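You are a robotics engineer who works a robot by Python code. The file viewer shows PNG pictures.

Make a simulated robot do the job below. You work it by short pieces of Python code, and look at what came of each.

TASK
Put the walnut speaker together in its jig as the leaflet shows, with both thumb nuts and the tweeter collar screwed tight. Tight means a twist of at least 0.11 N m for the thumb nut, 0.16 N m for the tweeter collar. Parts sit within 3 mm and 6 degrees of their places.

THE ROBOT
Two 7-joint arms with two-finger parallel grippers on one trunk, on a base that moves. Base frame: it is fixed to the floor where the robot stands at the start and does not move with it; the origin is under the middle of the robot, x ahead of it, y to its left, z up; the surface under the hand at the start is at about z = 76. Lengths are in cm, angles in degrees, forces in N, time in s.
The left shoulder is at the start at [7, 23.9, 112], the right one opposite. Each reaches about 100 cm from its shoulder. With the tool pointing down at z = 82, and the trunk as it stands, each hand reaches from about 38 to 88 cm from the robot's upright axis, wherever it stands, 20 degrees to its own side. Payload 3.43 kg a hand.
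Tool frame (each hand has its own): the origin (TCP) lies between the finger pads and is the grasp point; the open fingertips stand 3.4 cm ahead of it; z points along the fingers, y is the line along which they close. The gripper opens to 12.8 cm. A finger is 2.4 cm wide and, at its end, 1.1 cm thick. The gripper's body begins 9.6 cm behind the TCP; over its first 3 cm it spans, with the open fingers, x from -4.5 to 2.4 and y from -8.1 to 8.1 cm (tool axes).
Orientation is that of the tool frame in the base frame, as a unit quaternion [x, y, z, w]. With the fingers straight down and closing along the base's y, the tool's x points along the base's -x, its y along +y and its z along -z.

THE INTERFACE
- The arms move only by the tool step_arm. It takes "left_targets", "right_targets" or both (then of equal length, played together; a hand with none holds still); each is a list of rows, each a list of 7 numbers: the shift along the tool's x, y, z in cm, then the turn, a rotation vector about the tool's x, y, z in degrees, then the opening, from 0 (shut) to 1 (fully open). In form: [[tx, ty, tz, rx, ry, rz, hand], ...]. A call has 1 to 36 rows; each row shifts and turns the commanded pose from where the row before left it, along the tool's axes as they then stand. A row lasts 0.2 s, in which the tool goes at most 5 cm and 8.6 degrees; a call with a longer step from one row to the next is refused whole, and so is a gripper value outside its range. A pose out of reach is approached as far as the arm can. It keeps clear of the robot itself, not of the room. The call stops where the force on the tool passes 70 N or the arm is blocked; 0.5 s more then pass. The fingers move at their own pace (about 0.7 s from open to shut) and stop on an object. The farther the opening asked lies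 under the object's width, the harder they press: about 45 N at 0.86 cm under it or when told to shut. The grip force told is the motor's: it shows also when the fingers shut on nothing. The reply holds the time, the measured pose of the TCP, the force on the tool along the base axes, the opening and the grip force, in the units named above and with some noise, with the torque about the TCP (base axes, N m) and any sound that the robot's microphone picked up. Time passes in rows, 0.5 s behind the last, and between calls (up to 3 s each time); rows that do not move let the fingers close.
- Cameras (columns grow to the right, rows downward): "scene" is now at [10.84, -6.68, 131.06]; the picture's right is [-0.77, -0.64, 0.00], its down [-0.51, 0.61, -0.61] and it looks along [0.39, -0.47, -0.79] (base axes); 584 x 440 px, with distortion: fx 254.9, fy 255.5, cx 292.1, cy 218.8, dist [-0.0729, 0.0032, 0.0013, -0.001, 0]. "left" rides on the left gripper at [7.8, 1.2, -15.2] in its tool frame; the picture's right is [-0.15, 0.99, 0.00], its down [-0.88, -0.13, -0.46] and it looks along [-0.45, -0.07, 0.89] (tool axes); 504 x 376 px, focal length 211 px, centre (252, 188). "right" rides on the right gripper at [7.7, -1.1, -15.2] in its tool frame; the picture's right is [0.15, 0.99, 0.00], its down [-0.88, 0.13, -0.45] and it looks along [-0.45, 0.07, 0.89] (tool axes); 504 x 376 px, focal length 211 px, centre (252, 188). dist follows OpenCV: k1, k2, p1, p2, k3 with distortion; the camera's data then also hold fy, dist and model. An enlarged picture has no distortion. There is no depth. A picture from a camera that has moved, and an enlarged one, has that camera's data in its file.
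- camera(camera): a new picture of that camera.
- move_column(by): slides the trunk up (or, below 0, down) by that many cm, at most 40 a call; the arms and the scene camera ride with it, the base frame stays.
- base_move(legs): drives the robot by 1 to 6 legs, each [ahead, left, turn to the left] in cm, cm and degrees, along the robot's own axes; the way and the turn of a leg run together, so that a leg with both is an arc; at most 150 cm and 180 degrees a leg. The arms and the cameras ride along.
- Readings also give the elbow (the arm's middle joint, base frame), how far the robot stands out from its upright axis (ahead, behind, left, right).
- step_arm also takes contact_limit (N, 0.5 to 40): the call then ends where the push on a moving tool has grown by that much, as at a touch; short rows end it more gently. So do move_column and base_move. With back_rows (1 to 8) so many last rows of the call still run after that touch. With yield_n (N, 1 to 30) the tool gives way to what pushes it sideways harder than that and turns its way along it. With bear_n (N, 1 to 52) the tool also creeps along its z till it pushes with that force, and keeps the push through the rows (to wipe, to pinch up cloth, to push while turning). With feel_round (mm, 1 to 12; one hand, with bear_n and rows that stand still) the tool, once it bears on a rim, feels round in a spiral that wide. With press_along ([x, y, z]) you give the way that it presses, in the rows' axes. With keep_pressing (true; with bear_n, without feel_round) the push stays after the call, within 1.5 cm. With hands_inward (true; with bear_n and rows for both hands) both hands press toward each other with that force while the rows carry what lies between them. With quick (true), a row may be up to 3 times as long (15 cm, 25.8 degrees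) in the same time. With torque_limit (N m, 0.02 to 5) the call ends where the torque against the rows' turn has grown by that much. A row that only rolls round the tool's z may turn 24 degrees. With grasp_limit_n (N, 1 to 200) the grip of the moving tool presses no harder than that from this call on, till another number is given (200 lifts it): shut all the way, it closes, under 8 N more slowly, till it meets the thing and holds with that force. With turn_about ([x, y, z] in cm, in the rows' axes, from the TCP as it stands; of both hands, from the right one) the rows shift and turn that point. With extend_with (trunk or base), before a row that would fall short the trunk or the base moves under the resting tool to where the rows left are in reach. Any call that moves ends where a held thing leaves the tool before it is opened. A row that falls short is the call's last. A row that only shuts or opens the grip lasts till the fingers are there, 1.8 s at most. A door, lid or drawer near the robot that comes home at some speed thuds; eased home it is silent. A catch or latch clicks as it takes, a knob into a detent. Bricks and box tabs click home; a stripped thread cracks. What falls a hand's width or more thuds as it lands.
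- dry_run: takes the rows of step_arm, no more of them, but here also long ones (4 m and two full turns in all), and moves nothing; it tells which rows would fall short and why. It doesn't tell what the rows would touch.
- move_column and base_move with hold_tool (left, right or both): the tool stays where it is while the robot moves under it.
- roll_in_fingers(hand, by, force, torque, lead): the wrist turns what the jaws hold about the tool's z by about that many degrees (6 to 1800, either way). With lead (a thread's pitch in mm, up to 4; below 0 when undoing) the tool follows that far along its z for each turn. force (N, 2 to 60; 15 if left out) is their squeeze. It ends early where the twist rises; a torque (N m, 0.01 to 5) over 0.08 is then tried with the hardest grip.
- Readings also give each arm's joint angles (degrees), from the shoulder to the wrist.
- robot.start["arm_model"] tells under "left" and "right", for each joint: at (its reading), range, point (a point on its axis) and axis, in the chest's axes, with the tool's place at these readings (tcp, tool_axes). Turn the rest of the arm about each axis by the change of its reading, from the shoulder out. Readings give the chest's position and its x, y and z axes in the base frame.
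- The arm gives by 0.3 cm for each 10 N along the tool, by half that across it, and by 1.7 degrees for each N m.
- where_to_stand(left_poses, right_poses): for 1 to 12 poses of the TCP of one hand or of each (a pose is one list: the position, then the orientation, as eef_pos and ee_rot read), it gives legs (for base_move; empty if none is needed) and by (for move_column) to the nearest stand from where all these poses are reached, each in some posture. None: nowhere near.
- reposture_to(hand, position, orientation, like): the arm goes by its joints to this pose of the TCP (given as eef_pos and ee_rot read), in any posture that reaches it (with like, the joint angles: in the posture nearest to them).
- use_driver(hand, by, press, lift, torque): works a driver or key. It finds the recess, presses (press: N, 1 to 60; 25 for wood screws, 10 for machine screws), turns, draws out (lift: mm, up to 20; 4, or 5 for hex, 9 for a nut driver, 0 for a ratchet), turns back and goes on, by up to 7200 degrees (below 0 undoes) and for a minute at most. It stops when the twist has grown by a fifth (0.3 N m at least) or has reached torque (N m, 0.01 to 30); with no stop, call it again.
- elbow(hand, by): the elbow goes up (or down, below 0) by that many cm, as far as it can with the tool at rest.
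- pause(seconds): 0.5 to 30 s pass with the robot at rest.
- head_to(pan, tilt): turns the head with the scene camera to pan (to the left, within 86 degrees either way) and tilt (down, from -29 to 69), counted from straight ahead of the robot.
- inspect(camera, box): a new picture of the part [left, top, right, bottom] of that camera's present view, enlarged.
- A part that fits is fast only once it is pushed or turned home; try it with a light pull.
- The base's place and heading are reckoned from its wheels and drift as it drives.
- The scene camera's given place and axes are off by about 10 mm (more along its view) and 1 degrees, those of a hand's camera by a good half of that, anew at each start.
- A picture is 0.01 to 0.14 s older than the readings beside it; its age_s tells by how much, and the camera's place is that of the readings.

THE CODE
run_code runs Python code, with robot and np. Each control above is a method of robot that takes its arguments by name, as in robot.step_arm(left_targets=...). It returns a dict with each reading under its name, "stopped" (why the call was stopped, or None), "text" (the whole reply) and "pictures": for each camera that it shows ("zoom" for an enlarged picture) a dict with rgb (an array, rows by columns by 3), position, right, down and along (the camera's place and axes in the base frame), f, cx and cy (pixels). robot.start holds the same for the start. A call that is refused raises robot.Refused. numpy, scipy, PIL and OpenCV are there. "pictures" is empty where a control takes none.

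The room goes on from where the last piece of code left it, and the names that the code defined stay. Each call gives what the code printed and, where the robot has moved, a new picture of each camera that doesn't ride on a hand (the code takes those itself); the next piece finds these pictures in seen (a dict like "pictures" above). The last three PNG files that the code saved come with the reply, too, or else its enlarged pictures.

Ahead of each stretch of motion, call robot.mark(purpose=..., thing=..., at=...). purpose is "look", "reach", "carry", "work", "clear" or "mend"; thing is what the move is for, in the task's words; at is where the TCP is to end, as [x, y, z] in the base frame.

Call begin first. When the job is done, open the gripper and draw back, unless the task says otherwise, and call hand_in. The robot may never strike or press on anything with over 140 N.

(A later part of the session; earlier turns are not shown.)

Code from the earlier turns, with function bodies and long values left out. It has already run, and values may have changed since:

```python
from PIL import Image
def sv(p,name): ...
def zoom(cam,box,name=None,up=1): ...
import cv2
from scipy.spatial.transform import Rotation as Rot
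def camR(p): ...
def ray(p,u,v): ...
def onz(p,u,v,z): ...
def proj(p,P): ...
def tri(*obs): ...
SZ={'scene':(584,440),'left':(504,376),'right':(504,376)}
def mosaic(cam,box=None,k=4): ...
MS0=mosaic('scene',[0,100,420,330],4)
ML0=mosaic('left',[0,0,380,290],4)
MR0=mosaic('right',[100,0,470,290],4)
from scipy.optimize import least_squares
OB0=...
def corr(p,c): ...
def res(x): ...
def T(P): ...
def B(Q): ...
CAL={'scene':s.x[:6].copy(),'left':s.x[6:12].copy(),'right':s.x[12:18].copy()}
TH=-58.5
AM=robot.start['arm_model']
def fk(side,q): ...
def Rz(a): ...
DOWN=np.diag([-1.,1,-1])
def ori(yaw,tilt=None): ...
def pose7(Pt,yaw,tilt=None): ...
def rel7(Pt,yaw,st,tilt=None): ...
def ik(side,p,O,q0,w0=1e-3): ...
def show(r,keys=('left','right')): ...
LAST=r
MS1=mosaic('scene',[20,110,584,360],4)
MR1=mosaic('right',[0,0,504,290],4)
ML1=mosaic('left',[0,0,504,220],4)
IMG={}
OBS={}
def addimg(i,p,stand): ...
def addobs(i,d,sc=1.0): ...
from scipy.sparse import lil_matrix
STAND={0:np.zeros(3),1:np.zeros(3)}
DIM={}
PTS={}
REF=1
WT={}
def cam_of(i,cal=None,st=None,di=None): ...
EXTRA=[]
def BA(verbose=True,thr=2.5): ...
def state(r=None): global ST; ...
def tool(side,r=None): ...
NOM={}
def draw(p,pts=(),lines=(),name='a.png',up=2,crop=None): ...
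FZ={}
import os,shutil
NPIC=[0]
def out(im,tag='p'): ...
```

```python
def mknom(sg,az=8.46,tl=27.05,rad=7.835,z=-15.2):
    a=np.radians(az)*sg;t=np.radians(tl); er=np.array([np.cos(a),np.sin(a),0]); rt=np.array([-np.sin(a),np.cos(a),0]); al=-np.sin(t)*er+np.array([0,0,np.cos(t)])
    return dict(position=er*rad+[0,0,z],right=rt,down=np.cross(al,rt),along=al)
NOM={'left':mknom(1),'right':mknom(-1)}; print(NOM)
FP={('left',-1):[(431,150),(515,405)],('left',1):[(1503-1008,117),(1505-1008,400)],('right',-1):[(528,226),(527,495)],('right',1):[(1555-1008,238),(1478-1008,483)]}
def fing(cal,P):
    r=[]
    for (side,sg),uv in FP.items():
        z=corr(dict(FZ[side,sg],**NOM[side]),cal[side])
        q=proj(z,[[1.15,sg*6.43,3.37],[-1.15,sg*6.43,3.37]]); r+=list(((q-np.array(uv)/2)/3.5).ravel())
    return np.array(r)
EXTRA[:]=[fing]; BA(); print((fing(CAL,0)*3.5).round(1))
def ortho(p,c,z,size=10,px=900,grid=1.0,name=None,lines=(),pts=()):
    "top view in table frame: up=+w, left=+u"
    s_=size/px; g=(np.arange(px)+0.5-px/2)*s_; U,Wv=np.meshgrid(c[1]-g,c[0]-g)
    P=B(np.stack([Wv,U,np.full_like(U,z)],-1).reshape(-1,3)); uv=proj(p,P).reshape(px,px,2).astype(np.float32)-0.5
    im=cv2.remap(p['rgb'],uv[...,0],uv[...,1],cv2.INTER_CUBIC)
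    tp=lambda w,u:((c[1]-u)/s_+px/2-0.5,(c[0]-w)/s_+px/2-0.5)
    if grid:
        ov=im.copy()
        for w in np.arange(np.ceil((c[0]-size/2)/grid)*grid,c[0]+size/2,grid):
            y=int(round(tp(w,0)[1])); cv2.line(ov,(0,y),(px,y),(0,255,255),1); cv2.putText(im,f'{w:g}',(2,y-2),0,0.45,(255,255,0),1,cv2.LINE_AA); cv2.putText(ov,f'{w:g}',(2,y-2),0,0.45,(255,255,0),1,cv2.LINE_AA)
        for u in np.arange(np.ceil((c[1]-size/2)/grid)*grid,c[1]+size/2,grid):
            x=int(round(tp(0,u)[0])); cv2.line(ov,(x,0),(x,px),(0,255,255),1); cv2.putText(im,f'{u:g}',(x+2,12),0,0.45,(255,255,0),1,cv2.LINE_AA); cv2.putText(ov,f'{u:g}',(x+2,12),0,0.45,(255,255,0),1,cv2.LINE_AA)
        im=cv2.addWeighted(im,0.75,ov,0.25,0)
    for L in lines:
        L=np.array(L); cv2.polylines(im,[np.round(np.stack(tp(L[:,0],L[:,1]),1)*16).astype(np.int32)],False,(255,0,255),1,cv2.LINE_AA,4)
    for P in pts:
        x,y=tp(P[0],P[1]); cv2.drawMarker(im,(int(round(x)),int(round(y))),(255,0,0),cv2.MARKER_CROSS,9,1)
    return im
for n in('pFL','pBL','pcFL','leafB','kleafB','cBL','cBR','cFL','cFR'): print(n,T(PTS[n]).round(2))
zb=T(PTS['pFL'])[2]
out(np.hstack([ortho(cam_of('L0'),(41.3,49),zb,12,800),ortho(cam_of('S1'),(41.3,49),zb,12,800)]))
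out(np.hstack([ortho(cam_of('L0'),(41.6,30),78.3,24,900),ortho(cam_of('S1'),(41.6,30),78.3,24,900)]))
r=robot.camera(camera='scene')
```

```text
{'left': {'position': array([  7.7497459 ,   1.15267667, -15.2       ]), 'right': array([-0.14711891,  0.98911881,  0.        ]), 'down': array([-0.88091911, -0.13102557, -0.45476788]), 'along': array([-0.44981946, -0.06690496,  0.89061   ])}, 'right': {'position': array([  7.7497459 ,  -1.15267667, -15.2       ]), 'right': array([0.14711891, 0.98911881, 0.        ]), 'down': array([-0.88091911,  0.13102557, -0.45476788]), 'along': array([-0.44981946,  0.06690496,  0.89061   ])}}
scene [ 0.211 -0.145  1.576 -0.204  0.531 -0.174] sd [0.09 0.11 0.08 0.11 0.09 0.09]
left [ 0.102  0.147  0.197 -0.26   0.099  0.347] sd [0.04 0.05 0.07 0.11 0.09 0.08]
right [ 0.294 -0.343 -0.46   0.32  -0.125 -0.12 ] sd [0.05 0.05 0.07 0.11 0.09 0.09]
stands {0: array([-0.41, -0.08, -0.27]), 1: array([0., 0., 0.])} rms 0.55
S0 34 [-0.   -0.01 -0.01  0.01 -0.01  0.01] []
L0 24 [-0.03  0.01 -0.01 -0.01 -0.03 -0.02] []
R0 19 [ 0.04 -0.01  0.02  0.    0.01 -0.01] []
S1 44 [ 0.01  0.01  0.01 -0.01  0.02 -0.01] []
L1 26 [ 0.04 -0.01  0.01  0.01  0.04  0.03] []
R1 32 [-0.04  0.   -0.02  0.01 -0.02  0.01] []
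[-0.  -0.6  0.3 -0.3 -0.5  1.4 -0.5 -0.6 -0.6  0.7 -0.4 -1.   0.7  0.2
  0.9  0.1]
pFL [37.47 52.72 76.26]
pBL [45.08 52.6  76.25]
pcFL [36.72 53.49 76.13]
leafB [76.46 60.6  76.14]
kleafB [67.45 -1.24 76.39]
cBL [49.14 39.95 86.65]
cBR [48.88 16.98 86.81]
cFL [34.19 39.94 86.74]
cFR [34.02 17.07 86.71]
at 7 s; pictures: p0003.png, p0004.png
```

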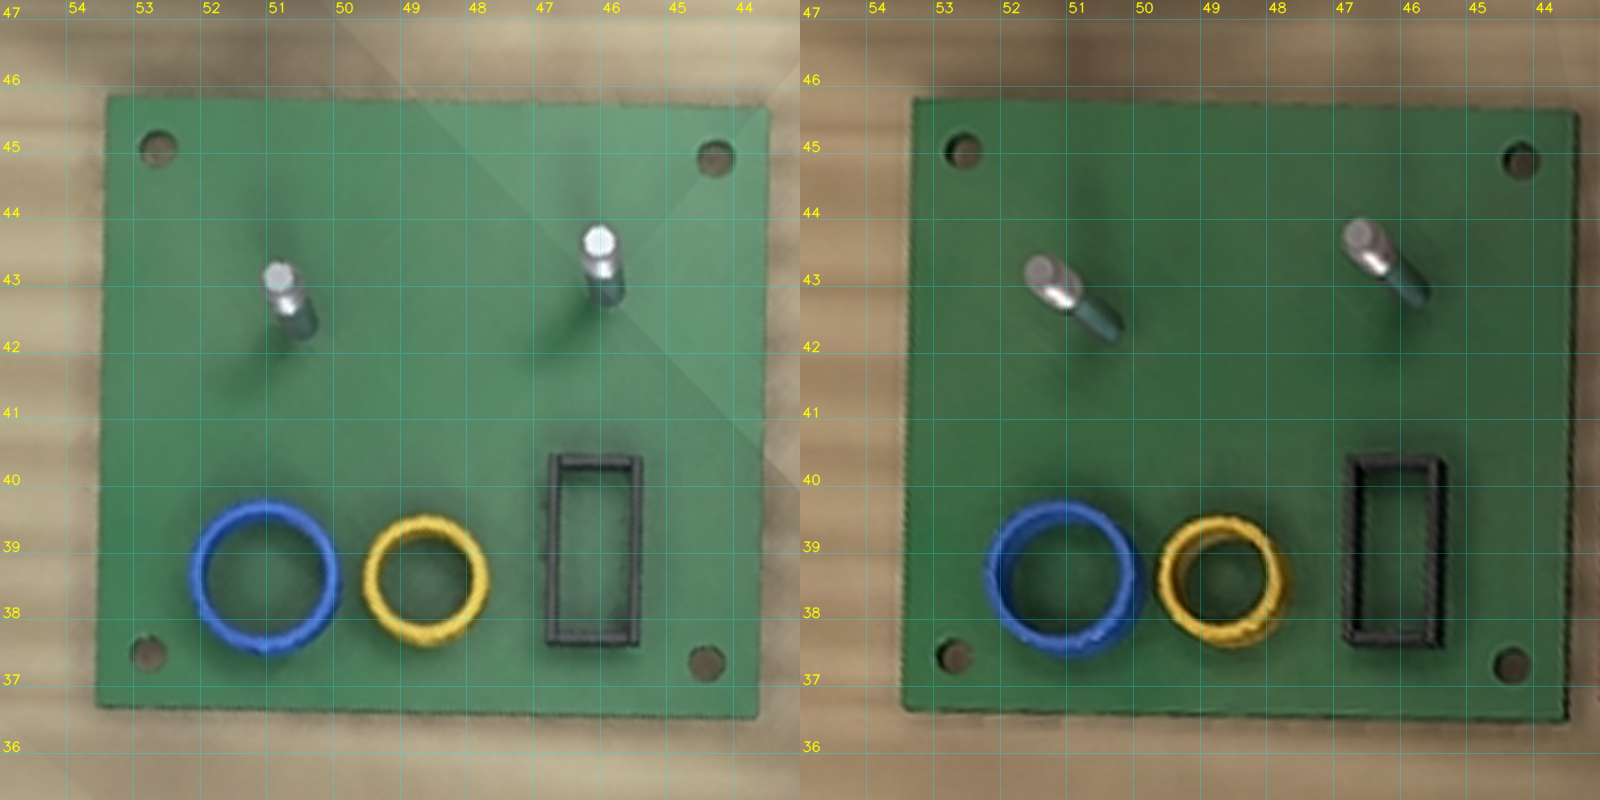

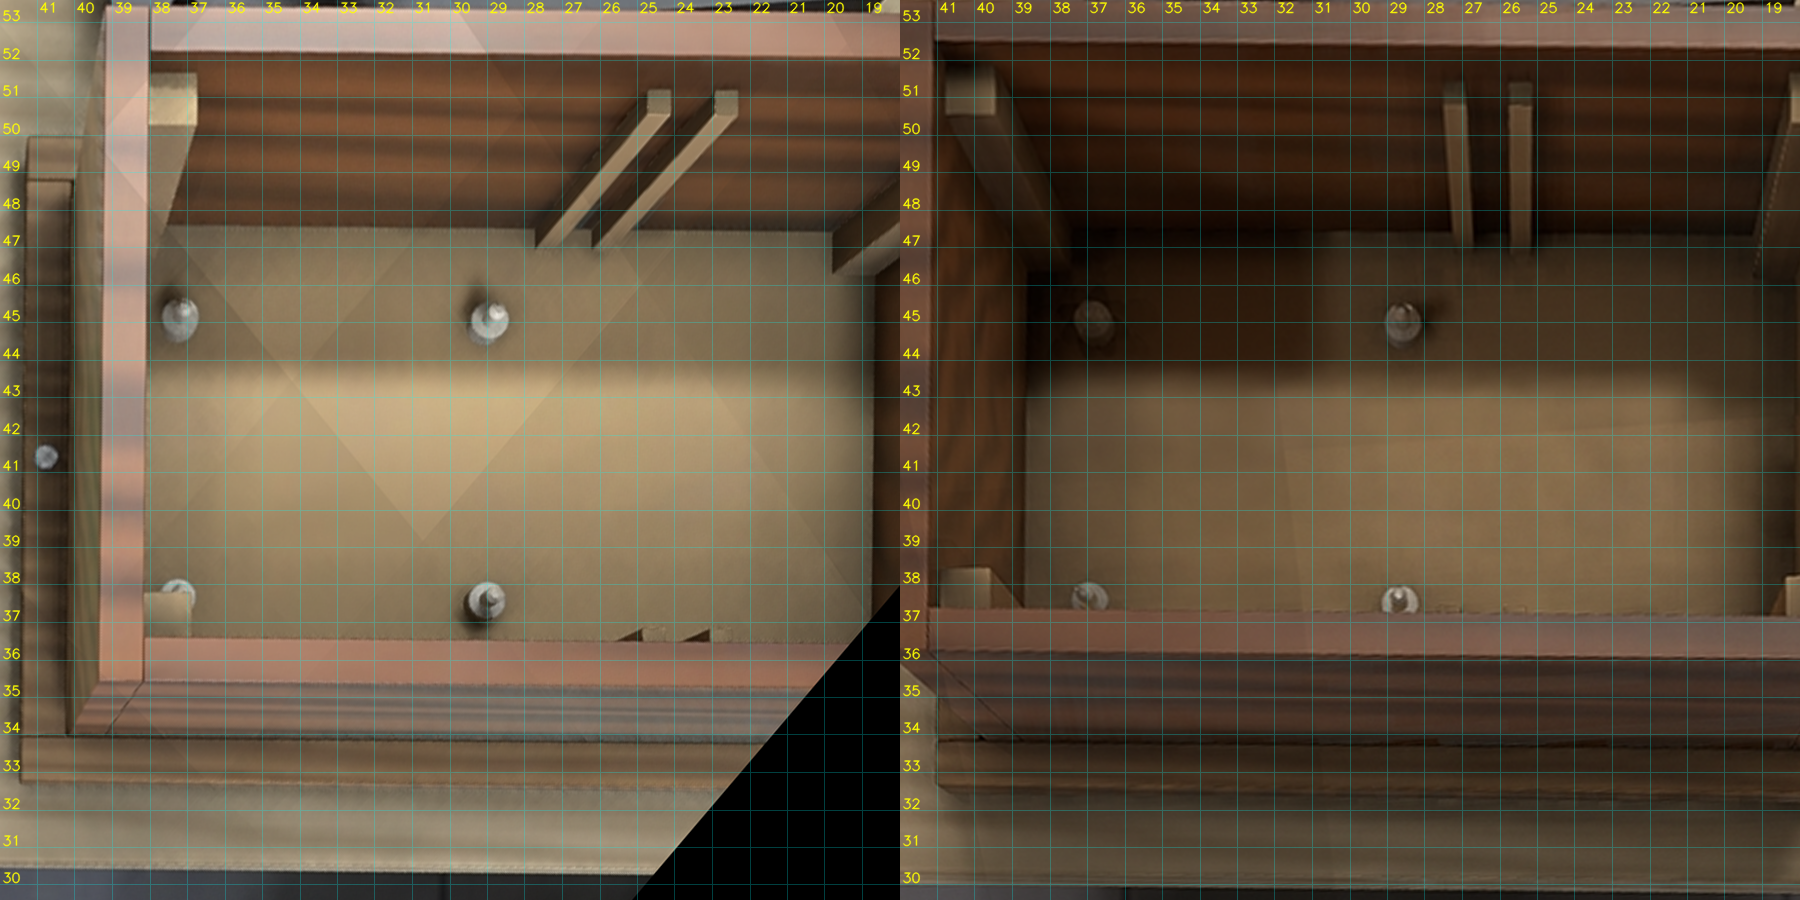

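```python
from scipy.spatial.transform import Slerp
NOMS={'left':[],'right':[]}; CAMP={}
def ctool(side,p=None):
    "tool pose derived from the hand camera's given pose"
    if p is None: p=robot.camera(camera=side)['pictures'][side]; CAMP[side]=p
    Rm=camR(p); U,_,Vt=np.linalg.svd(Rm); Rm=U@Vt; O=Rm@camR(NOM[side]).T
    return np.array(p['position'])-O@NOM[side]['position'],O
def yawtilt(O):
    M=Rz(-TH)@O@DOWN; z=M[:,2]; ax=np.cross([0,0,1],z); an=np.arcsin(min(1,np.linalg.norm(ax)))
    if z[2]<0: an=np.pi-an
    tl=ax/(np.linalg.norm(ax)+1e-12)*an; Y=Rot.from_rotvec(-tl).as_matrix()@M
    return np.degrees(np.arctan2(Y[1,0],Y[0,0])),np.degrees(tl)
OPEN={'left':1.0,'right':1.0}
def W(p,yaw=0,tilt=None,op=None,r=4,v=None):
    return dict(p=B(p),O=ori(yaw,tilt) if np.isscalar(yaw) else yaw,op=op,r=r,v=v)
def plan(side,wps,start=None,v=4.2,wv=7.5,acc=1.3,vend=0.6,n=None,tail=0):
    p0,O0=start if start is not None else ctool(side)
    Ps=[p0]+[w['p'] for w in wps]; Os=[O0]+[w['O'] for w in wps]; ops=[OPEN[side]]
    for w in wps: ops.append(ops[-1] if w['op'] is None else w['op']/12.8)
    K=len(wps); sl=Slerp(np.arange(K+1),Rot.from_matrix(np.array(Os)))
    L=[max(np.linalg.norm(Ps[i+1]-Ps[i]),1e-6) for i in range(K)]
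    Pa=np.array(Ps); lin=lambda t:np.array([np.interp(t,np.arange(K+1),Pa[:,j]) for j in range(3)]).T
    ts=np.linspace(0,K,K*200+1); X=lin(ts)
    for i in range(1,K):
        rr=wps[i-1]['r']; a=min(rr/L[i-1],0.5); b=min(rr/L[i],0.5)
        if rr<=0: continue
        m=(ts>i-a)&(ts<i+b); tt=ts[m]; s_=np.where(tt<i,0.5*(tt-(i-a))/a,0.5+0.5*(tt-i)/b)[:,None]
        X[m]=(1-s_)**2*lin(i-a)+2*s_*(1-s_)*Pa[i]+s_**2*lin(i+b)
    Rr=sl(ts); da=np.degrees((Rr[:-1].inv()*Rr[1:]).magnitude()); dp=np.linalg.norm(np.diff(X,axis=0),axis=1)
    ds=np.maximum(np.maximum(dp,da*v/wv),1e-9); S=np.r_[0,np.cumsum(ds)]
    vm=np.array([wps[min(int(t),K-1)]['v'] or v for t in ts],float); vm[0]=min(vm[0],0.8); vm[-1]=min(vm[-1],vend)
    for i in range(1,len(S)): vm[i]=min(vm[i],np.sqrt(vm[i-1]**2+2*acc*ds[i-1]))
    for i in range(len(S)-2,-1,-1): vm[i]=min(vm[i],np.sqrt(vm[i+1]**2+2*acc*0.7*ds[i]))
    Tt=np.r_[0,np.cumsum(ds/((vm[1:]+vm[:-1])/2))]; N=max(int(np.ceil(Tt[-1])),1)
    if n: N=max(N,n)
    tk=np.interp(np.linspace(0,Tt[-1],N+1),Tt,ts); tk[-1]=K
    Xk=np.array([np.interp(tk,ts,X[:,j]) for j in range(3)]).T; Rk=sl(tk); opk=np.interp(tk,np.arange(K+1),ops)
    rows=[]
    for i in range(N):
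        rows.append(list(map(float,np.r_[Rk[i].inv().apply(Xk[i+1]-Xk[i]),np.degrees((Rk[i].inv()*Rk[i+1]).as_rotvec()),np.clip(opk[i+1],0,1)])))
    return rows+[[0,0,0,0,0,0,rows[-1][6]]]*tail
def rep(r,sides):
    state(r)
    extra=[l for l in r['text'].split('\n') if not any(l.startswith(k) for k in('clock','left_','right_','trunk travel','robot x','stands out','chest','head pan'))]
    print('t',r['clock'],'stopped:',r['stopped'],extra if extra else '','chest z',r['chest position'][2])
    for sd in sides:
        p,O=ctool(sd); pe,Oe=tool(sd,r); y,tl=yawtilt(O); NOMS[sd].append(np.r_[O.T@(pe-p),np.degrees(Rot.from_matrix(O.T@Oe).as_rotvec())])
        print(' ',sd,T(p).round(2),'yaw %.2f'%y,'tilt',tl[:2].round(2),'eef',T(pe).round(2),'F',T(r[sd+'_force']).round(1),'M',T(r[sd+'_torque']).round(2),'op',r[sd+'_opening'],'g',r[sd+'_grasp_force'],'q',np.round(r[sd+'_joint angles']).astype(int).tolist(),'elb',T(r[sd+'_elbow']).round(0))
def step(left=None,right=None,quiet=False,**kw):
    d={}
    if left is not None and right is not None:
        n=max(len(left),len(right)); left=left+[[0]*6+[left[-1][6]]]*(n-len(left)); right=right+[[0]*6+[right[-1][6]]]*(n-len(right))
    if left is not None: d['left_targets']=left
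    if right is not None: d['right_targets']=right
    n=len(next(iter(d.values()))); k=int(np.ceil(n/36)); per=int(np.ceil(n/k))
    for i in range(0,n,per):
        r=robot.step_arm(**{a:b[i:i+per] for a,b in d.items()},**kw)
        if r['stopped']: break
    for sd,rows in(('left',left),('right',right)):
        if rows is not None: OPEN[sd]=rows[-1][6]
    if quiet: state(r)
    else: rep(r,[sd for sd in('left','right') if sd+'_targets' in d])
    return r
def dry(side,rows):
    if len(rows)>36: print('too many rows',len(rows)); rows=rows[:36]
    print(len(rows),'rows:',robot.dry_run(**{side+'_targets':rows})['text'])
def mark(purpose,thing,at): robot.mark(purpose=purpose,thing=thing,at=[round(float(v),1) for v in B(at)])
def snap(cam,i,Ps=None,pad=2.0,k=4,box=None):
    "mosaic around table-frame points; registered as image i"
    if box is None and Ps is not None:
        p=robot.camera(camera=cam)['pictures'][cam]; p=corr(p,CAL[cam]); Ps=np.atleast_2d(np.array(Ps,float))
        Q=np.concatenate([Ps+[a*pad,b*pad,0] for a in(-1,1) for b in(-1,1)]); uv=proj(p,B(Q)); Wd,H=SZ[cam]
        box=[max(0,uv[:,0].min()),max(0,uv[:,1].min()),min(Wd,uv[:,0].max()),min(H,uv[:,1].max())]
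    m=mosaic(cam,box,k); m['stand']=CUR[0]; m['op']=ST.get(cam+'_opening')
    if i: IMG[i]=m
    return m
CUR=[1]
p,O=ctool('left'); print(T(p),yawtilt(O))
rows=plan('left',[W([50,40,108],3,op=9,r=10),W([42.65,48.2,92],5.5,op=7)]); dry('left',rows)
rows2=plan('left',[W([50,40,108],3,op=9,r=10),W([42.65,48.2,92],5.5,op=7),W([42.65,48.2,80.2],5.5)]); dry('left',rows2)
```

```text
[ 66.2633241   22.54043018 123.97887172] (np.float64(-0.9486806916621088), array([ 0.0638894 , -0.00215322,  0.        ]))
15 rows: left hand would fall short: row 12, 13, 14 (row 12: joint 4 at its end (1 is at the shoulder); short by 1.1 cm and 0.0 degrees; the last pose is in reach with the trunk moved by 10.0 cm; with extend_with the robot looks for a place from which the rows are in reach)
17 rows: left hand would fall short: row 12, 13 (row 12: joint 4 at its end (1 is at the shoulder); short by 4.1 cm and 1.0 degrees; another posture of the arm reaches the last pose; with extend_with the robot looks for a place from which the rows are in reach)
at 7 s; pictures: scene
```

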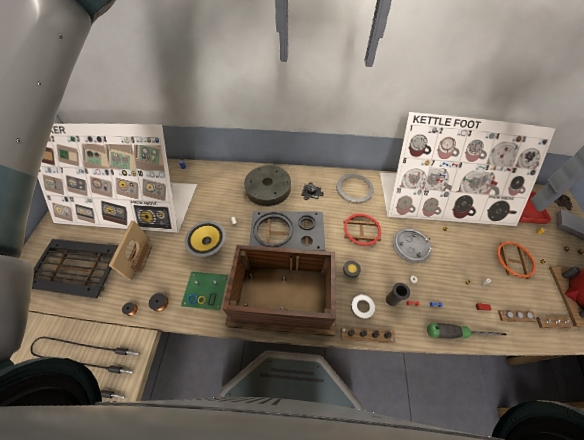

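```python
for q4 in (144,138,20,2):
    q=list(AM['left']['at']); q[3]=q4; t,Rm,pts=fk('left',q); print(q4,np.linalg.norm(pts[5]-pts[1]).round(1))
mark('reach','crossover board',[42.65,48.2,80.2])
r=robot.move_column(by=14,hold_tool='both'); rep(r,['left','right'])
rows=plan('left',[W([50,40,108],3,op=9,r=10),W([42.65,48.2,90],5.5,op=7)]); dry('left',rows)
rows2=plan('left',[W([50,40,108],3,op=9,r=10),W([42.65,48.2,92],5.5,op=7),W([42.65,48.2,80.2],5.5),W([42.65,48.2,95],5.5),W([42.65,32.5,95],5.5),W([42.65,32.5,82],5.5)]); dry('left',rows2)
```

```text
144 31.1
138 34.6
20 76.5
2 76.6
t 9.5 stopped: None  chest z 135.87
  left [ 66.3   22.56 123.91] yaw -0.93 tilt [0.13 0.02] eef [ 66.3   22.6  123.88] F [ 0.5 -0.4  0.1] M [0.   0.   0.03] op 12.78 g 0.0 q [98, 13, -82, 90, -82, 99, -102] elb [ 56.  54. 142.]
  right [ 47.03 -19.4  113.18] yaw -1.06 tilt [0.15 0.03] eef [ 46.95 -19.44 113.05] F [-0.6 -0.1 -0.2] M [-0.03 -0.02  0.02] op 12.78 g 0.0 q [-20, 119, 3, 130, 100, -58, 43] elb [ 23. -37. 154.]
15 rows: every row is in reach
26 rows: every row is in reach
at 10 s; pictures: scene
```

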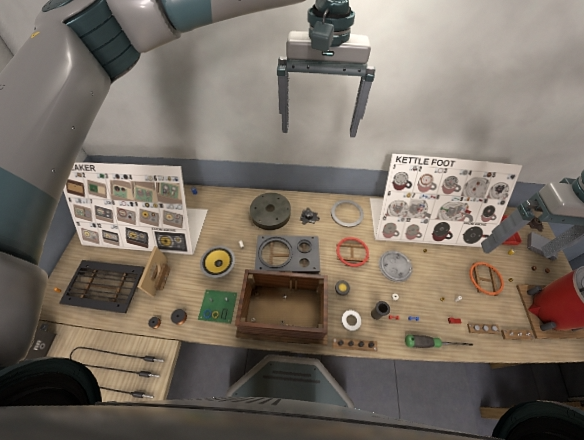

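```python
rows=plan('left',[W([50,41,108],3,op=9,r=10),W([42.65,48.2,89],5.5,op=6.6)])
r=step(left=rows)
m=snap('left','L2',box=[0,0,504,240]); out(m)
```

```text
t 13.6 stopped: None ["left joints allow a turn about the tool's z of: [110.0, -290.0]"] chest z 135.93
  left [42.59 48.07 89.31] yaw 5.47 tilt [-0.12  0.16] eef [42.4  48.4  89.37] F [ 0.4 -0.6  0.3] M [0.02 0.01 0.04] op 6.61 g 0.0 q [62, 53, -103, 135, -128, 78, -85] elb [ 39.  81. 122.]
at 14 s; pictures: scene
```

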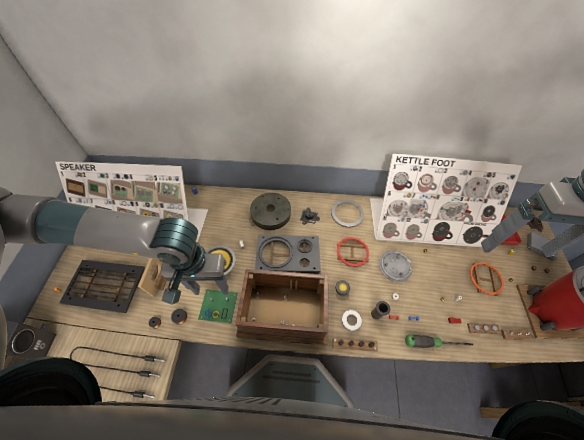

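```python
def out(im,tag='p',mx=1900):
    im=im if isinstance(im,np.ndarray) else im['rgb']
    s_=min(1,mx/max(im.shape[:2]))
    if s_<1: im=cv2.resize(im,None,fx=s_,fy=s_,interpolation=cv2.INTER_AREA)
    NPIC[0]+=1; n=f'{tag}{NPIC[0]:04d}.png'; Image.fromarray(im).save(n); return n
def patch(p,P,size,px):
    s_=size/px; g=(np.arange(px)+0.5-px/2)*s_; X,Y=np.meshgrid(P[0]+g,P[1]+g)
    uv=proj(p,np.stack([X,Y,np.full_like(X,P[2])],-1).reshape(-1,3)).reshape(px,px,2).astype(np.float32)-0.5
    H,Wd=p['rgb'].shape[:2]
    if uv.min()<0 or uv[...,0].max()>Wd-1 or uv[...,1].max()>H-1: return None
    if 'gray' not in p: p['gray']=cv2.cvtColor(p['rgb'],cv2.COLOR_RGB2GRAY).astype(np.float32)
    return cv2.GaussianBlur(cv2.remap(p['gray'],uv[...,0],uv[...,1],cv2.INTER_CUBIC),(0,0),1.0)
GONE=set()
def track(i,nms=None,size=1.2,srch=0.4,thr=0.85):
    c=cam_of(i); c['gray']=IMG[i].setdefault('gray',cv2.cvtColor(c['rgb'],cv2.COLOR_RGB2GRAY).astype(np.float32)); got=[]; res_=0.02
    for n in (nms or [n for n in PTS if n not in GONE]):
        if i in OBS[n]: continue
        P=PTS[n]; big=patch(c,P,size+2*srch,int(round((size+2*srch)/res_)))
        if big is None: continue
        d0=(c['position']-P)/np.linalg.norm(c['position']-P); cand=[]
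        refs=sorted([j for j in OBS[n] if j!=i],key=lambda j:-((IMG[j]['position']-P)/np.linalg.norm(IMG[j]['position']-P))@d0)[:3]
        for j in refs:
            cj=cam_of(j); cj['gray']=IMG[j].setdefault('gray',cv2.cvtColor(cj['rgb'],cv2.COLOR_RGB2GRAY).astype(np.float32))
            t=patch(cj,onz(cj,*OBS[n][j],P[2]),size,int(round(size/res_)))
            if t is None or t.std()<3: continue
            R_=cv2.matchTemplate(big,t,cv2.TM_CCOEFF_NORMED); _,mx,_,(x,y)=cv2.minMaxLoc(R_)
            if mx<thr or min(x,y)<1 or max(x,y)>R_.shape[0]-2: continue
            sub=lambda a,b,c_:0.5*(a-c_)/(a-2*b+c_)
            h=(R_.shape[0]-1)/2; cand.append((mx,(x+sub(*R_[y,x-1:x+2])-h)*res_,(y+sub(*R_[y-1:y+2,x])-h)*res_))
        if cand:
            mx,dx,dy=max(cand); OBS[n][i]=tuple(proj(c,P+[dx,dy,0])[0]); got.append((n,round(mx,2),round(dx,2),round(dy,2)))
    return got
def fitc(p,c,r,pol=0,srch=0.12,arc=None,fixr=False,n=72,ch=None,it=3,verbose=False):
    "fit a level circle (table frame) at height c[2]; pol=+1 brighter outside, -1 darker outside, 0 any colour edge"
    c=np.array(c,float); a=np.radians(np.linspace(*(arc or(0,360)),n,endpoint=arc is not None)) if not isinstance(arc,list) else np.radians(np.concatenate([np.linspace(*x,n//len(arc)) for x in arc]))
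    E=np.stack([np.cos(a),np.sin(a),0*a],1); im=p['rgb'].astype(np.float32) if 'f32' not in p else p['f32']
    for k in range(it):
        sr=srch if k==0 else max(srch*0.6**k,0.05); t=np.linspace(-sr,sr,41)
        Q=c+E[:,None,:]*(r+t)[None,:,None]; uv=proj(p,B(Q.reshape(-1,3))).reshape(len(a),41,2).astype(np.float32)-0.5
        S=cv2.remap(im,uv[...,0],uv[...,1],cv2.INTER_CUBIC); S=cv2.GaussianBlur(S,(7,1),1.5); G=np.gradient(S,axis=1)
        g=np.linalg.norm(G,axis=2) if pol==0 else pol*(G.sum(2) if ch is None else G@np.array(ch,np.float32))
        j=np.clip(g[:,1:-1].argmax(1)+1,1,39); ii=np.arange(len(a)); g0,g1,g2=g[ii,j-1],g[ii,j],g[ii,j+1]
        d=t[j]+np.clip(0.5*(g0-g2)/(g0-2*g1+g2-1e-9),-1,1)*(t[1]-t[0]); w=np.clip(g1/(np.percentile(g1,75)+1e-9),0,1)*((j>1)&(j<39))
        A=np.c_[E[:,:2],np.ones(len(a))] if not fixr else E[:,:2]
        x=least_squares(lambda x:(A@x-d)*w,np.zeros(A.shape[1]),loss='cauchy',f_scale=0.012).x
        e=A@x-d; c[:2]+=x[:2]; r+=0 if fixr else x[2]
    q=float(np.mean((np.abs(e)<0.025)&(w>0.2)))
    return c,r,q
def circ(c,r,n=48): a=np.linspace(0,2*np.pi,n+1); return np.array(c,float)+r*np.stack([np.cos(a),np.sin(a),0*a],1)
def addc(name,i,c,r,minq=0.5,**kw):
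    p=cam_of(i); cc,rr,q=fitc(p,c,r,**kw); print(name,i,cc.round(3),round(rr,3),round(q,2))
    if q>=minq: OBS.setdefault(name,{})[i]=tuple(proj(p,B(cc))[0])
    return cc
out(IMG['L2'])
GONE|={'cBL','cBR','cFL','cFR','leafT','padA','tubeT','blue','yel'}
print(track('L2'))
out(ortho(cam_of('L2'),(41.3,49),zb,12,900))
```

```text
[('coilS', 0.99, np.float32(-0.18), np.float32(-0.25)), ('coilB', 0.98, np.float32(-0.16), np.float32(-0.23)), ('bs', 0.92, np.float32(-0.08), np.float32(-0.13)), ('pcFL', 0.99, np.float32(-0.12), np.float32(-0.19))]
at 14 s; pictures: p0006.png, p0007.png
```

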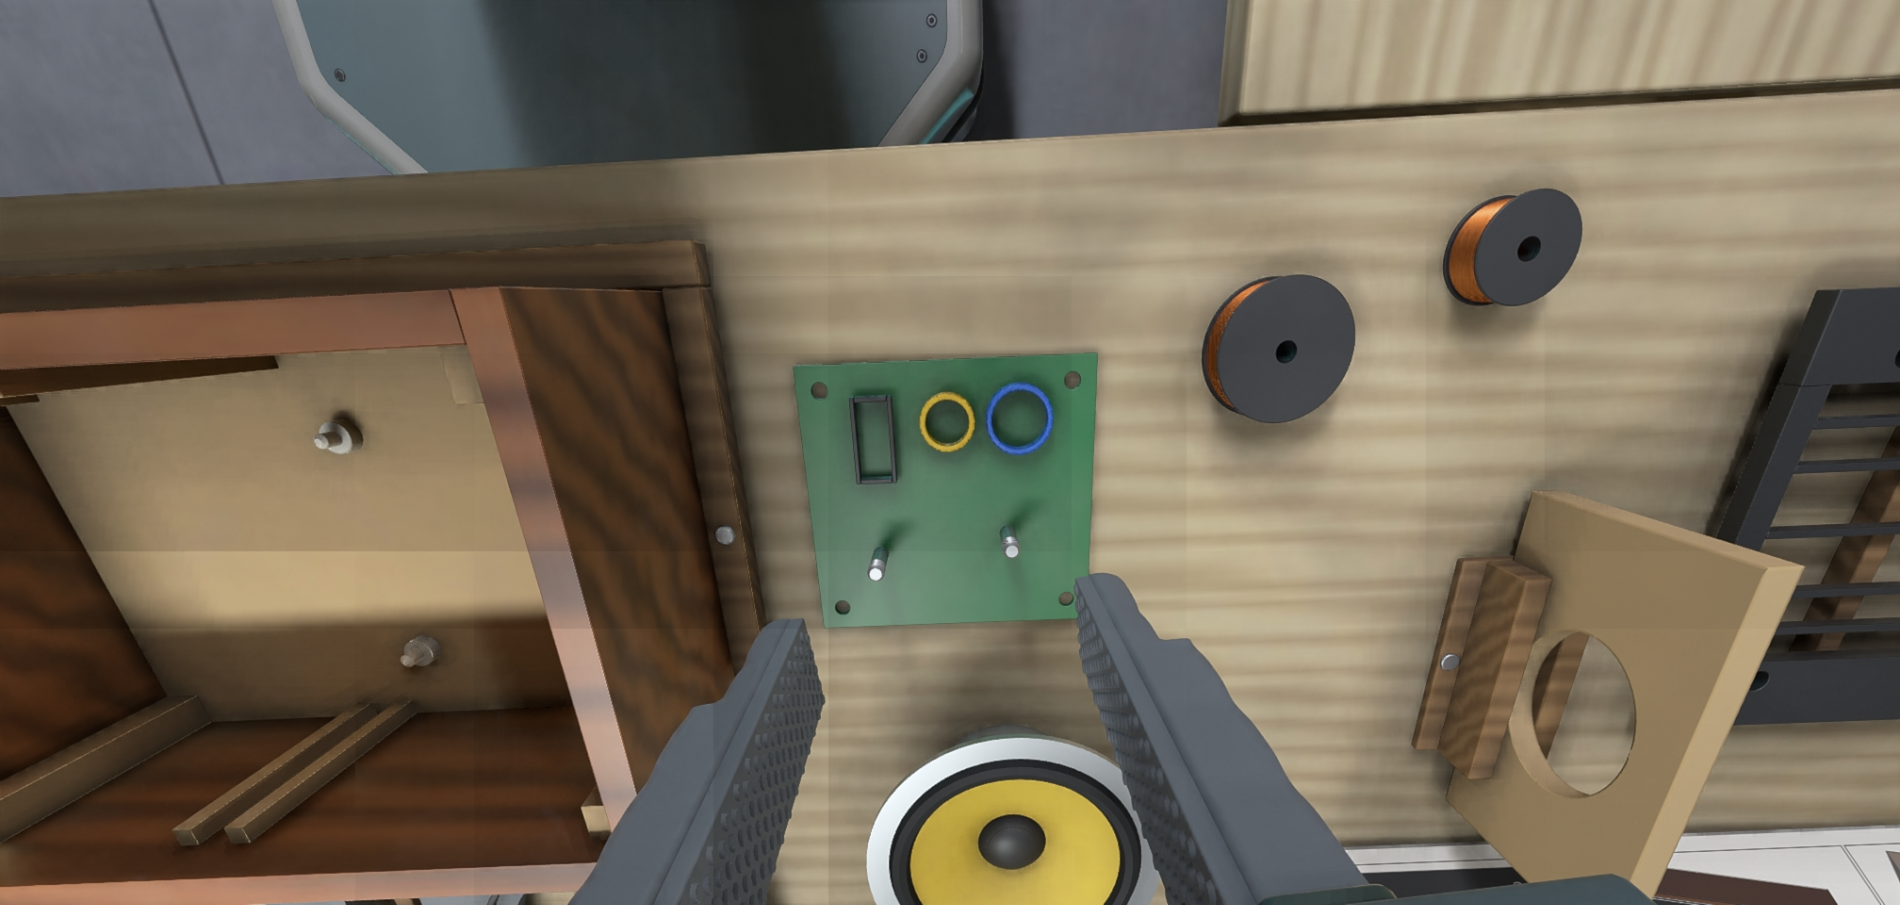

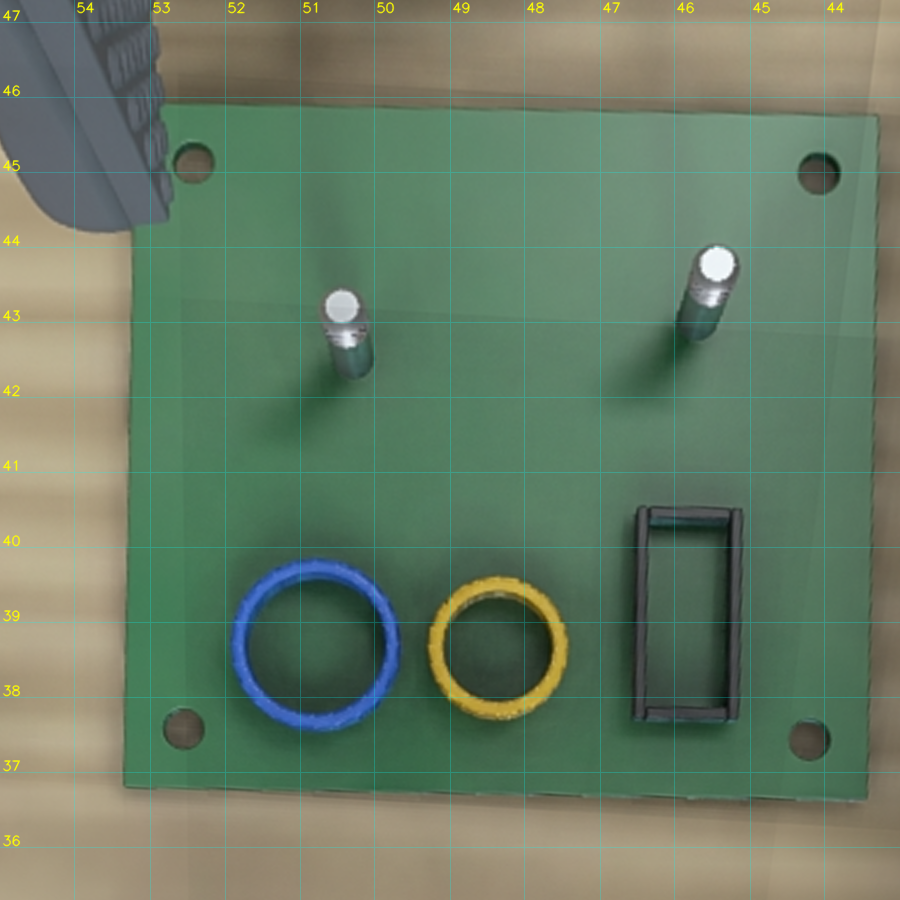

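```python
print(IMG['L2']['spread'],T(ctool('left',IMG['L2'])[0]),T(ctool('left')[0]))
for i in range(4):
    r=robot.pause(seconds=0.5); p,O=ctool('left'); pr,Or=ctool('right')
    print(r['clock'],T(p).round(2),np.round(yawtilt(O)[0],2),yawtilt(O)[1].round(2),T(r['left_eef_pos']).round(2),yawtilt(tool('left',r)[1])[1].round(2),'|',T(pr).round(2),T(r['right_eef_pos']).round(2),r['robot x, y, heading'],r['chest position'],r['left_joint angles'])
z=zoom('left',[210,80,294,143]); print(z['position'],z['age_s'])
```

```text
[1.42108547e-14 8.88178420e-16 1.42108547e-14] [42.58911896 48.07134345 89.30938672] [42.58911896 48.07134345 89.30938672]
14.1 [42.57 48.08 89.32] 5.46 [-0.12  0.17  0.  ] [42.37 48.4  89.37] [ 0.01  0.41 -0.  ] | [ 47.08 -19.14 113.22] [ 47.13 -19.31 113.22] [25.25, 7.79, -59.3] [25.13, 7.18, 135.93] [61.7, 52.8, -103.3, 135.1, -128.1, 78.4, -85.3]
14.6 [42.58 48.08 89.32] 5.47 [-0.11  0.17  0.  ] [42.37 48.4  89.37] [ 0.01  0.41 -0.  ] | [ 47.08 -19.14 113.22] [ 47.12 -19.3  113.22] [25.25, 7.79, -59.3] [25.13, 7.18, 135.93] [61.7, 52.8, -103.3, 135.1, -128.1, 78.4, -85.3]
15.1 [42.58 48.08 89.32] 5.47 [-0.12  0.16  0.  ] [42.37 48.4  89.37] [ 0.01  0.41 -0.  ] | [ 47.08 -19.14 113.22] [ 47.12 -19.3  113.22] [25.25, 7.79, -59.3] [25.13, 7.18, 135.93] [61.7, 52.8, -103.3, 135.1, -128.1, 78.4, -85.3]
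15.6 [42.58 48.08 89.32] 5.47 [-0.12  0.16  0.  ] [42.38 48.4  89.37] [ 0.01  0.41 -0.  ] | [ 47.08 -19.14 113.22] [ 47.12 -19.3  113.22] [25.25, 7.79, -59.3] [25.13, 7.18, 135.93] [61.7, 52.8, -103.3, 135.1, -128.1, 78.4, -85.3]
[ 59.55  -4.32 104.54] 0.044
at 16 s; pictures: scene, 217_zoom.png
```

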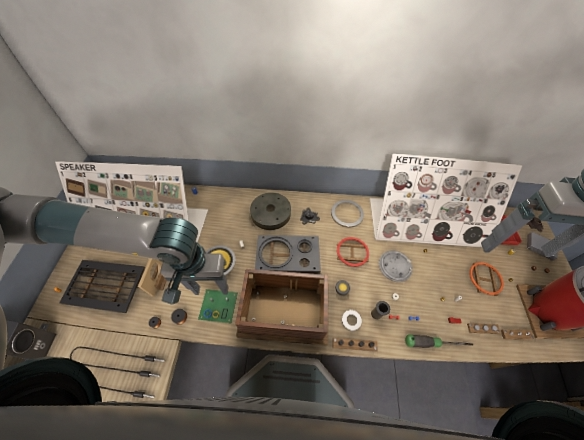

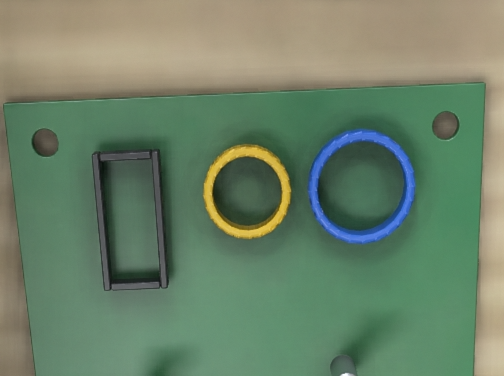

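```python
import inspect as _i
DSD=np.array([.09,.09,.09,.09,.09,.09])
def BA(verbose=True,thr=2.5,only=None):
    ids=list(IMG); nm=[n for n in OBS if len([i for i in OBS[n] if i in IMG])>=2]; sts=[k for k in STAND if k!=REF]; cams=['scene','left','right']
    for n in nm:
        if n not in PTS: PTS[n]=tri(*[(cam_of(i),*uv) for i,uv in OBS[n].items()])[0]
    x0=np.concatenate([CAL[c] for c in cams]+[STAND[k] for k in sts]+[DIM.get(i,np.zeros(6)) for i in ids]+[PTS[n] for n in nm]).astype(float)
    o1=18;o2=o1+3*len(sts);o3=o2+6*len(ids)
    per={i:[(j,OBS[n][i],WT.get(n,1.0)) for j,n in enumerate(nm) if i in OBS[n]] for i in ids}
    per={i:(np.array([a[0] for a in v],int),np.array([a[1] for a in v],float).reshape(-1,2),np.array([a[2] for a in v])) for i,v in per.items()}
    def un(x):
        cal={c:x[6*j:6*j+6] for j,c in enumerate(cams)}; st={k:x[o1+3*j:o1+3*j+3] for j,k in enumerate(sts)}; st[REF]=np.zeros(3)
        return cal,st,{i:x[o2+6*j:o2+6*j+6] for j,i in enumerate(ids)},x[o3:].reshape(-1,3)
    def f(x):
        cal,st,di,X=un(x); r=[]
        for i in ids:
            j,uv,w=per[i]
            if len(j):
                e=(proj(cam_of(i,cal,st,di),X[j])-uv)/(0.9*w[:,None]*IMG[i]['f']/843); n_=np.linalg.norm(e,axis=1,keepdims=True)+1e-9
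                r.append((e*np.sqrt(8*np.log1p(n_**2/8))/n_).ravel())
        r+=[x[:6]/np.array([.6,.6,1.2,.6,.6,.6]),x[6:18]/0.35,x[o1:o2]/2.0]
        r+=[di[i]/DSD for i in ids]
        for g in EXTRA: r.append(np.atleast_1d(g(cal,dict(zip(nm,X)))))
        return np.concatenate(r)
    m=len(f(x0)); J=lil_matrix((m,len(x0)),dtype=int); k=0
    for a,i in enumerate(ids):
        ci=cams.index(IMG[i]['cam'])
        for j in per[i][0]:
            J[k:k+2,6*ci:6*ci+6]=1; J[k:k+2,o1:o2]=1; J[k:k+2,o2+6*a:o2+6*a+6]=1; J[k:k+2,o3+3*j:o3+3*j+3]=1; k+=2
    for c in range(o3): J[k,c]=1; k+=1
    if k<m: J[k:,:18]=1
    from scipy.optimize._numdiff import approx_derivative,group_columns
    import scipy.sparse as sp, scipy.sparse.linalg as spl
    J=J.tocsr(); gr=group_columns(J); x=x0.copy(); lam=1e-4; fx=f(x)
    for it in range(20):
        Jx=approx_derivative(f,x,method='2-point',abs_step=1e-5,f0=fx,sparsity=(J,gr)); H=(Jx.T@Jx).tocsc(); g=Jx.T@fx
        for _ in range(8):
            dx=-spl.spsolve(H+lam*sp.diags(H.diagonal()*1e-2+1e-6).tocsc(),g); fn=f(x+dx)
            if fn@fn<fx@fx: break
            lam*=10
        else: break
        done=fx@fx-fn@fn<2e-2; x=x+dx; fx=fn; lam/=10
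        if done: break
    cal,st,di,X=un(x); CAL.update({c:v.copy() for c,v in cal.items()}); STAND.update(st); DIM.update(di); PTS.update(dict(zip(nm,X)))
    if verbose:
        C=spl.splu(H); sd=np.sqrt(np.array([C.solve(np.eye(1,len(x),c)[0])[c] for c in range(18)]))
        for j,c in enumerate(cams): print(c,CAL[c].round(3),'sd',sd[6*j:6*j+6].round(2))
        print('stands',{k:v.round(2) for k,v in STAND.items() if k!=REF},'rms',fx.std().round(2))
        for i in (only or ids):
            j,uv,w=per[i]
            if len(j):
                e=proj(cam_of(i),X[j])-uv
                print(i,len(j),DIM[i].round(2),[(nm[a],b.round(1).tolist()) for a,b in zip(j,e) if np.linalg.norm(b)>thr and not nm[a].startswith('_')])
def fuse(side,r=None,p=None):
    p1,O1=ctool(side,p); p2,O2=tool(side,r); return (p1+p2)/2,O1@Rot.from_rotvec(Rot.from_matrix(O1.T@O2).as_rotvec()/2).as_matrix()
def setpose(m,side,p,O):
    m['position']=p+O@NOM[side]['position']
    for k in('right','down','along'): m[k]=O@NOM[side][k]
_snap=snap
def snap(cam,i,Ps=None,pad=2.0,k=4,box=None):
    m=_snap(cam,i,Ps,pad,k,box)
    if cam!='scene': setpose(m,cam,*fuse(cam,ST,m))
    return m
setpose(IMG['L2'],'left',*fuse('left',ST,IMG['L2']))
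for i,sd,rr in(('L0','left',robot.start),('R0','right',robot.start),('L1','left',LAST),('R1','right',LAST)): setpose(IMG[i],sd,*fuse(sd,rr,IMG[i]))
def itool(i):
    "true tool pose (world) at image i"
    c=cam_of(i); side=IMG[i]['cam']; n=corr(NOM[side],CAL[side]); O=camR(c)@camR(n).T
    return c['position']-O@n['position'],O
k=2016/1900
addobs('L2',dict(cFL=(499,287),ciFL=(465,344),pinFR=(319,441),pinBR=(406,660),jsL=(725,535),stR=(875,574),stL=(1011,550),railBR=(185,837),railBL=(237,835),brT=(1803,567),gFRc=(1841,290)),k)
addobs('L0',dict(jsL=(790,445),stR=(835,533),stL=(895,584),cFL=(844,343),ciFL=(828,330),railBR=(412,290),railBL=(442,320),brT=(1104,843)))
del OBS['ciFL']['L0'],OBS['cFL']['L0'],OBS['brT']['L0']
addobs('S1',dict(stR=(910,778),stL=(836,783),brT=(467,722),ciFL=(966,877),pinFR=(1176,884),pinBR=(1188,765)),2607/2576)
addobs('R1',dict(pinFR=(1870,436),pinBR=(1796,569)))
for i in('L0','S1','L2'):
    for n,c in dict(pFL=(37.5,52.7),pBL=(45.08,52.55),pFR=(37.35,44.3),pBR=(44.95,44.2)).items():
        addc(n,i,[*c,zb],0.275,srch=0.2,pol=1,ch=[-1,1,0]) if True else None
BA()
for n in('pFL','pBL','pFR','pBR','stL','stR','pinFR','pinBR','coilS','coilB','jsL','railBR','railBL','ciFL','cFL','cBL','cBR','cFR','pcFL'): print(n,T(PTS[n]).round(2))
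p,O=itool('L2'); print(T(p),yawtilt(O))
```

```text
pFL L0 [37.369 52.732 76.262] 0.258 0.78
pBL L0 [44.953 52.583 76.262] 0.249 0.71
pFR L0 [37.231 44.354 76.262] 0.258 0.75
pBR L0 [44.805 44.209 76.262] 0.23 0.78
pFL S1 [37.45  52.669 76.262] 0.248 0.71
pBL S1 [45.007 52.514 76.262] 0.235 0.79
pFR S1 [37.274 44.304 76.262] 0.245 0.64
pBR S1 [44.85  44.168 76.262] 0.25 0.76
pFL L2 [37.455 52.732 76.262] 0.261 1.0
pBL L2 [44.994 52.592 76.262] 0.248 0.86
pFR L2 [37.295 44.393 76.262] 0.255 0.96
pBR L2 [44.841 44.264 76.262] 0.244 0.78
scene [ 0.246 -0.125  1.522 -0.223  0.515 -0.213] sd [0.12 0.13 0.11 0.12 0.11 0.11]
left [ 0.092  0.137  0.194 -0.29   0.117  0.291] sd [0.05 0.05 0.07 0.12 0.1  0.09]
right [ 0.27  -0.326 -0.457  0.369 -0.055 -0.172] sd [0.05 0.05 0.07 0.12 0.11 0.1 ]
stands {0: array([-0.42, -0.13, -0.27])} rms 0.5
S0 34 [-0.01  0.   -0.01  0.01 -0.01  0.01] [('cFL', [-2.6, -0.9])]
L0 31 [-0.05  0.02  0.03 -0.02  0.01 -0.02] []
R0 19 [ 0.04 -0.04  0.05 -0.   -0.04 -0.04] []
S1 52 [ 0.01 -0.01  0.02 -0.02  0.02 -0.01] []
L1 26 [ 0.03  0.01 -0.02 -0.01  0.01 -0.  ] []
R1 34 [-0.03  0.02 -0.05  0.02  0.03  0.02] [('cBR', [-1.8, 1.8])]
L2 18 [ 0.   -0.01 -0.03  0.   -0.01  0.03] []
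pFL [37.45 52.75 76.11]
pBL [45.03 52.6  76.13]
pFR [37.3  44.35 76.05]
pBR [44.92 44.22 76.02]
stL [42.43 50.44 78.31]
stR [42.93 45.83 78.55]
pinFR [37.71 28.65 78.16]
pinBR [45.28 28.61 78.13]
coilS [34.5  65.73 77.81]
coilB [36.88 59.01 77.79]
jsL [41.66 40.63 77.18]
railBR [47.74 25.34 85.14]
railBL [47.76 26.91 85.14]
ciFL [35.12 38.94 86.74]
cFL [34.16 39.92 86.69]
cBL [49.13 39.92 86.61]
cBR [48.89 16.93 86.76]
cFR [34.   17.01 86.67]
pcFL [36.68 53.49 76.04]
[42.4682099  48.23420457 89.35567594] (np.float64(5.4146499943674025), array([-0.05509279,  0.28665438,  0.        ]))
at 16 s; pictures: none, as the robot has not moved
```

```python
rows=plan('left',[W([42.69,48.14,80.1],6.0,op=6.4)],start=itool('L2'),v=3.5)
r=step(left=rows+[[0,0,0,0,0,0,0.0]],grasp_limit_n=22)
m=snap('left','L3',box=[60,20,460,220]); out(m)
```

```text
t 17.9 stopped: None ["left joints allow a turn about the tool's z of: [110.0, -320.0]"] chest z 135.93
  left [42.79 48.11 79.99] yaw 5.92 tilt [ 0.26 -0.31] eef [42.79 48.2  80.02] F [0.8 1.4 1. ] M [-0.07 -0.07  0.02] op 5.09 g 21.0 q [54, 49, -107, 123, -137, 70, -86] elb [ 39.  79. 117.]
at 18 s; pictures: scene, p0008.png
```

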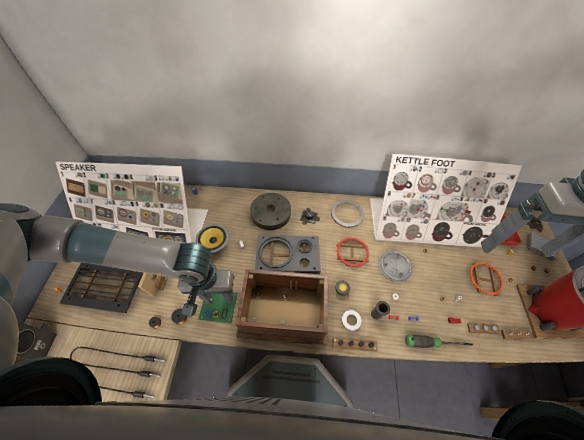

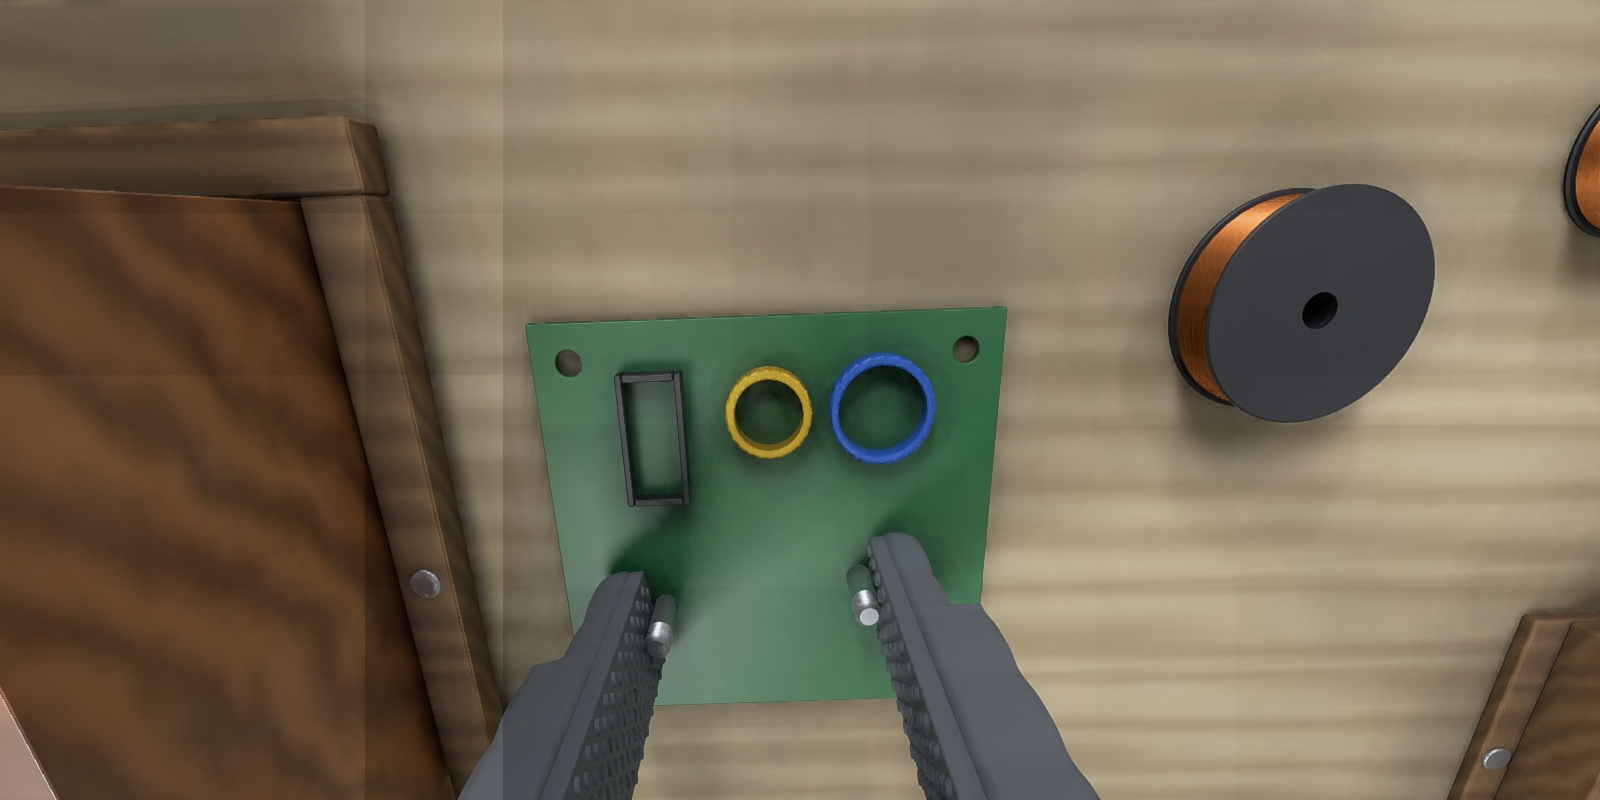

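```python
mark('carry','crossover board',[42.9,32.5,82])
rows=plan('left',[W([42.75,48.1,93.3],6.0,r=2.5),W([42.8,40.5,93.3],6.0)],start=fuse('left'),v=3.5)
r=step(left=rows)
m=snap('left','L4',box=[0,0,504,240]); out(m)
```

```text
t 20.0 stopped: None ["left joints allow a turn about the tool's z of: [120.0, -260.0]"] chest z 135.8
  left [42.86 40.34 93.2 ] yaw 5.97 tilt [-0.27  0.1 ] eef [42.71 40.38 93.26] F [-0.8  0.1  0.5] M [0.02 0.01 0.02] op 5.09 g 21.1 q [65, 41, -100, 137, -122, 86, -74] elb [ 46.  74. 120.]
at 20 s; pictures: scene, p0009.png
```

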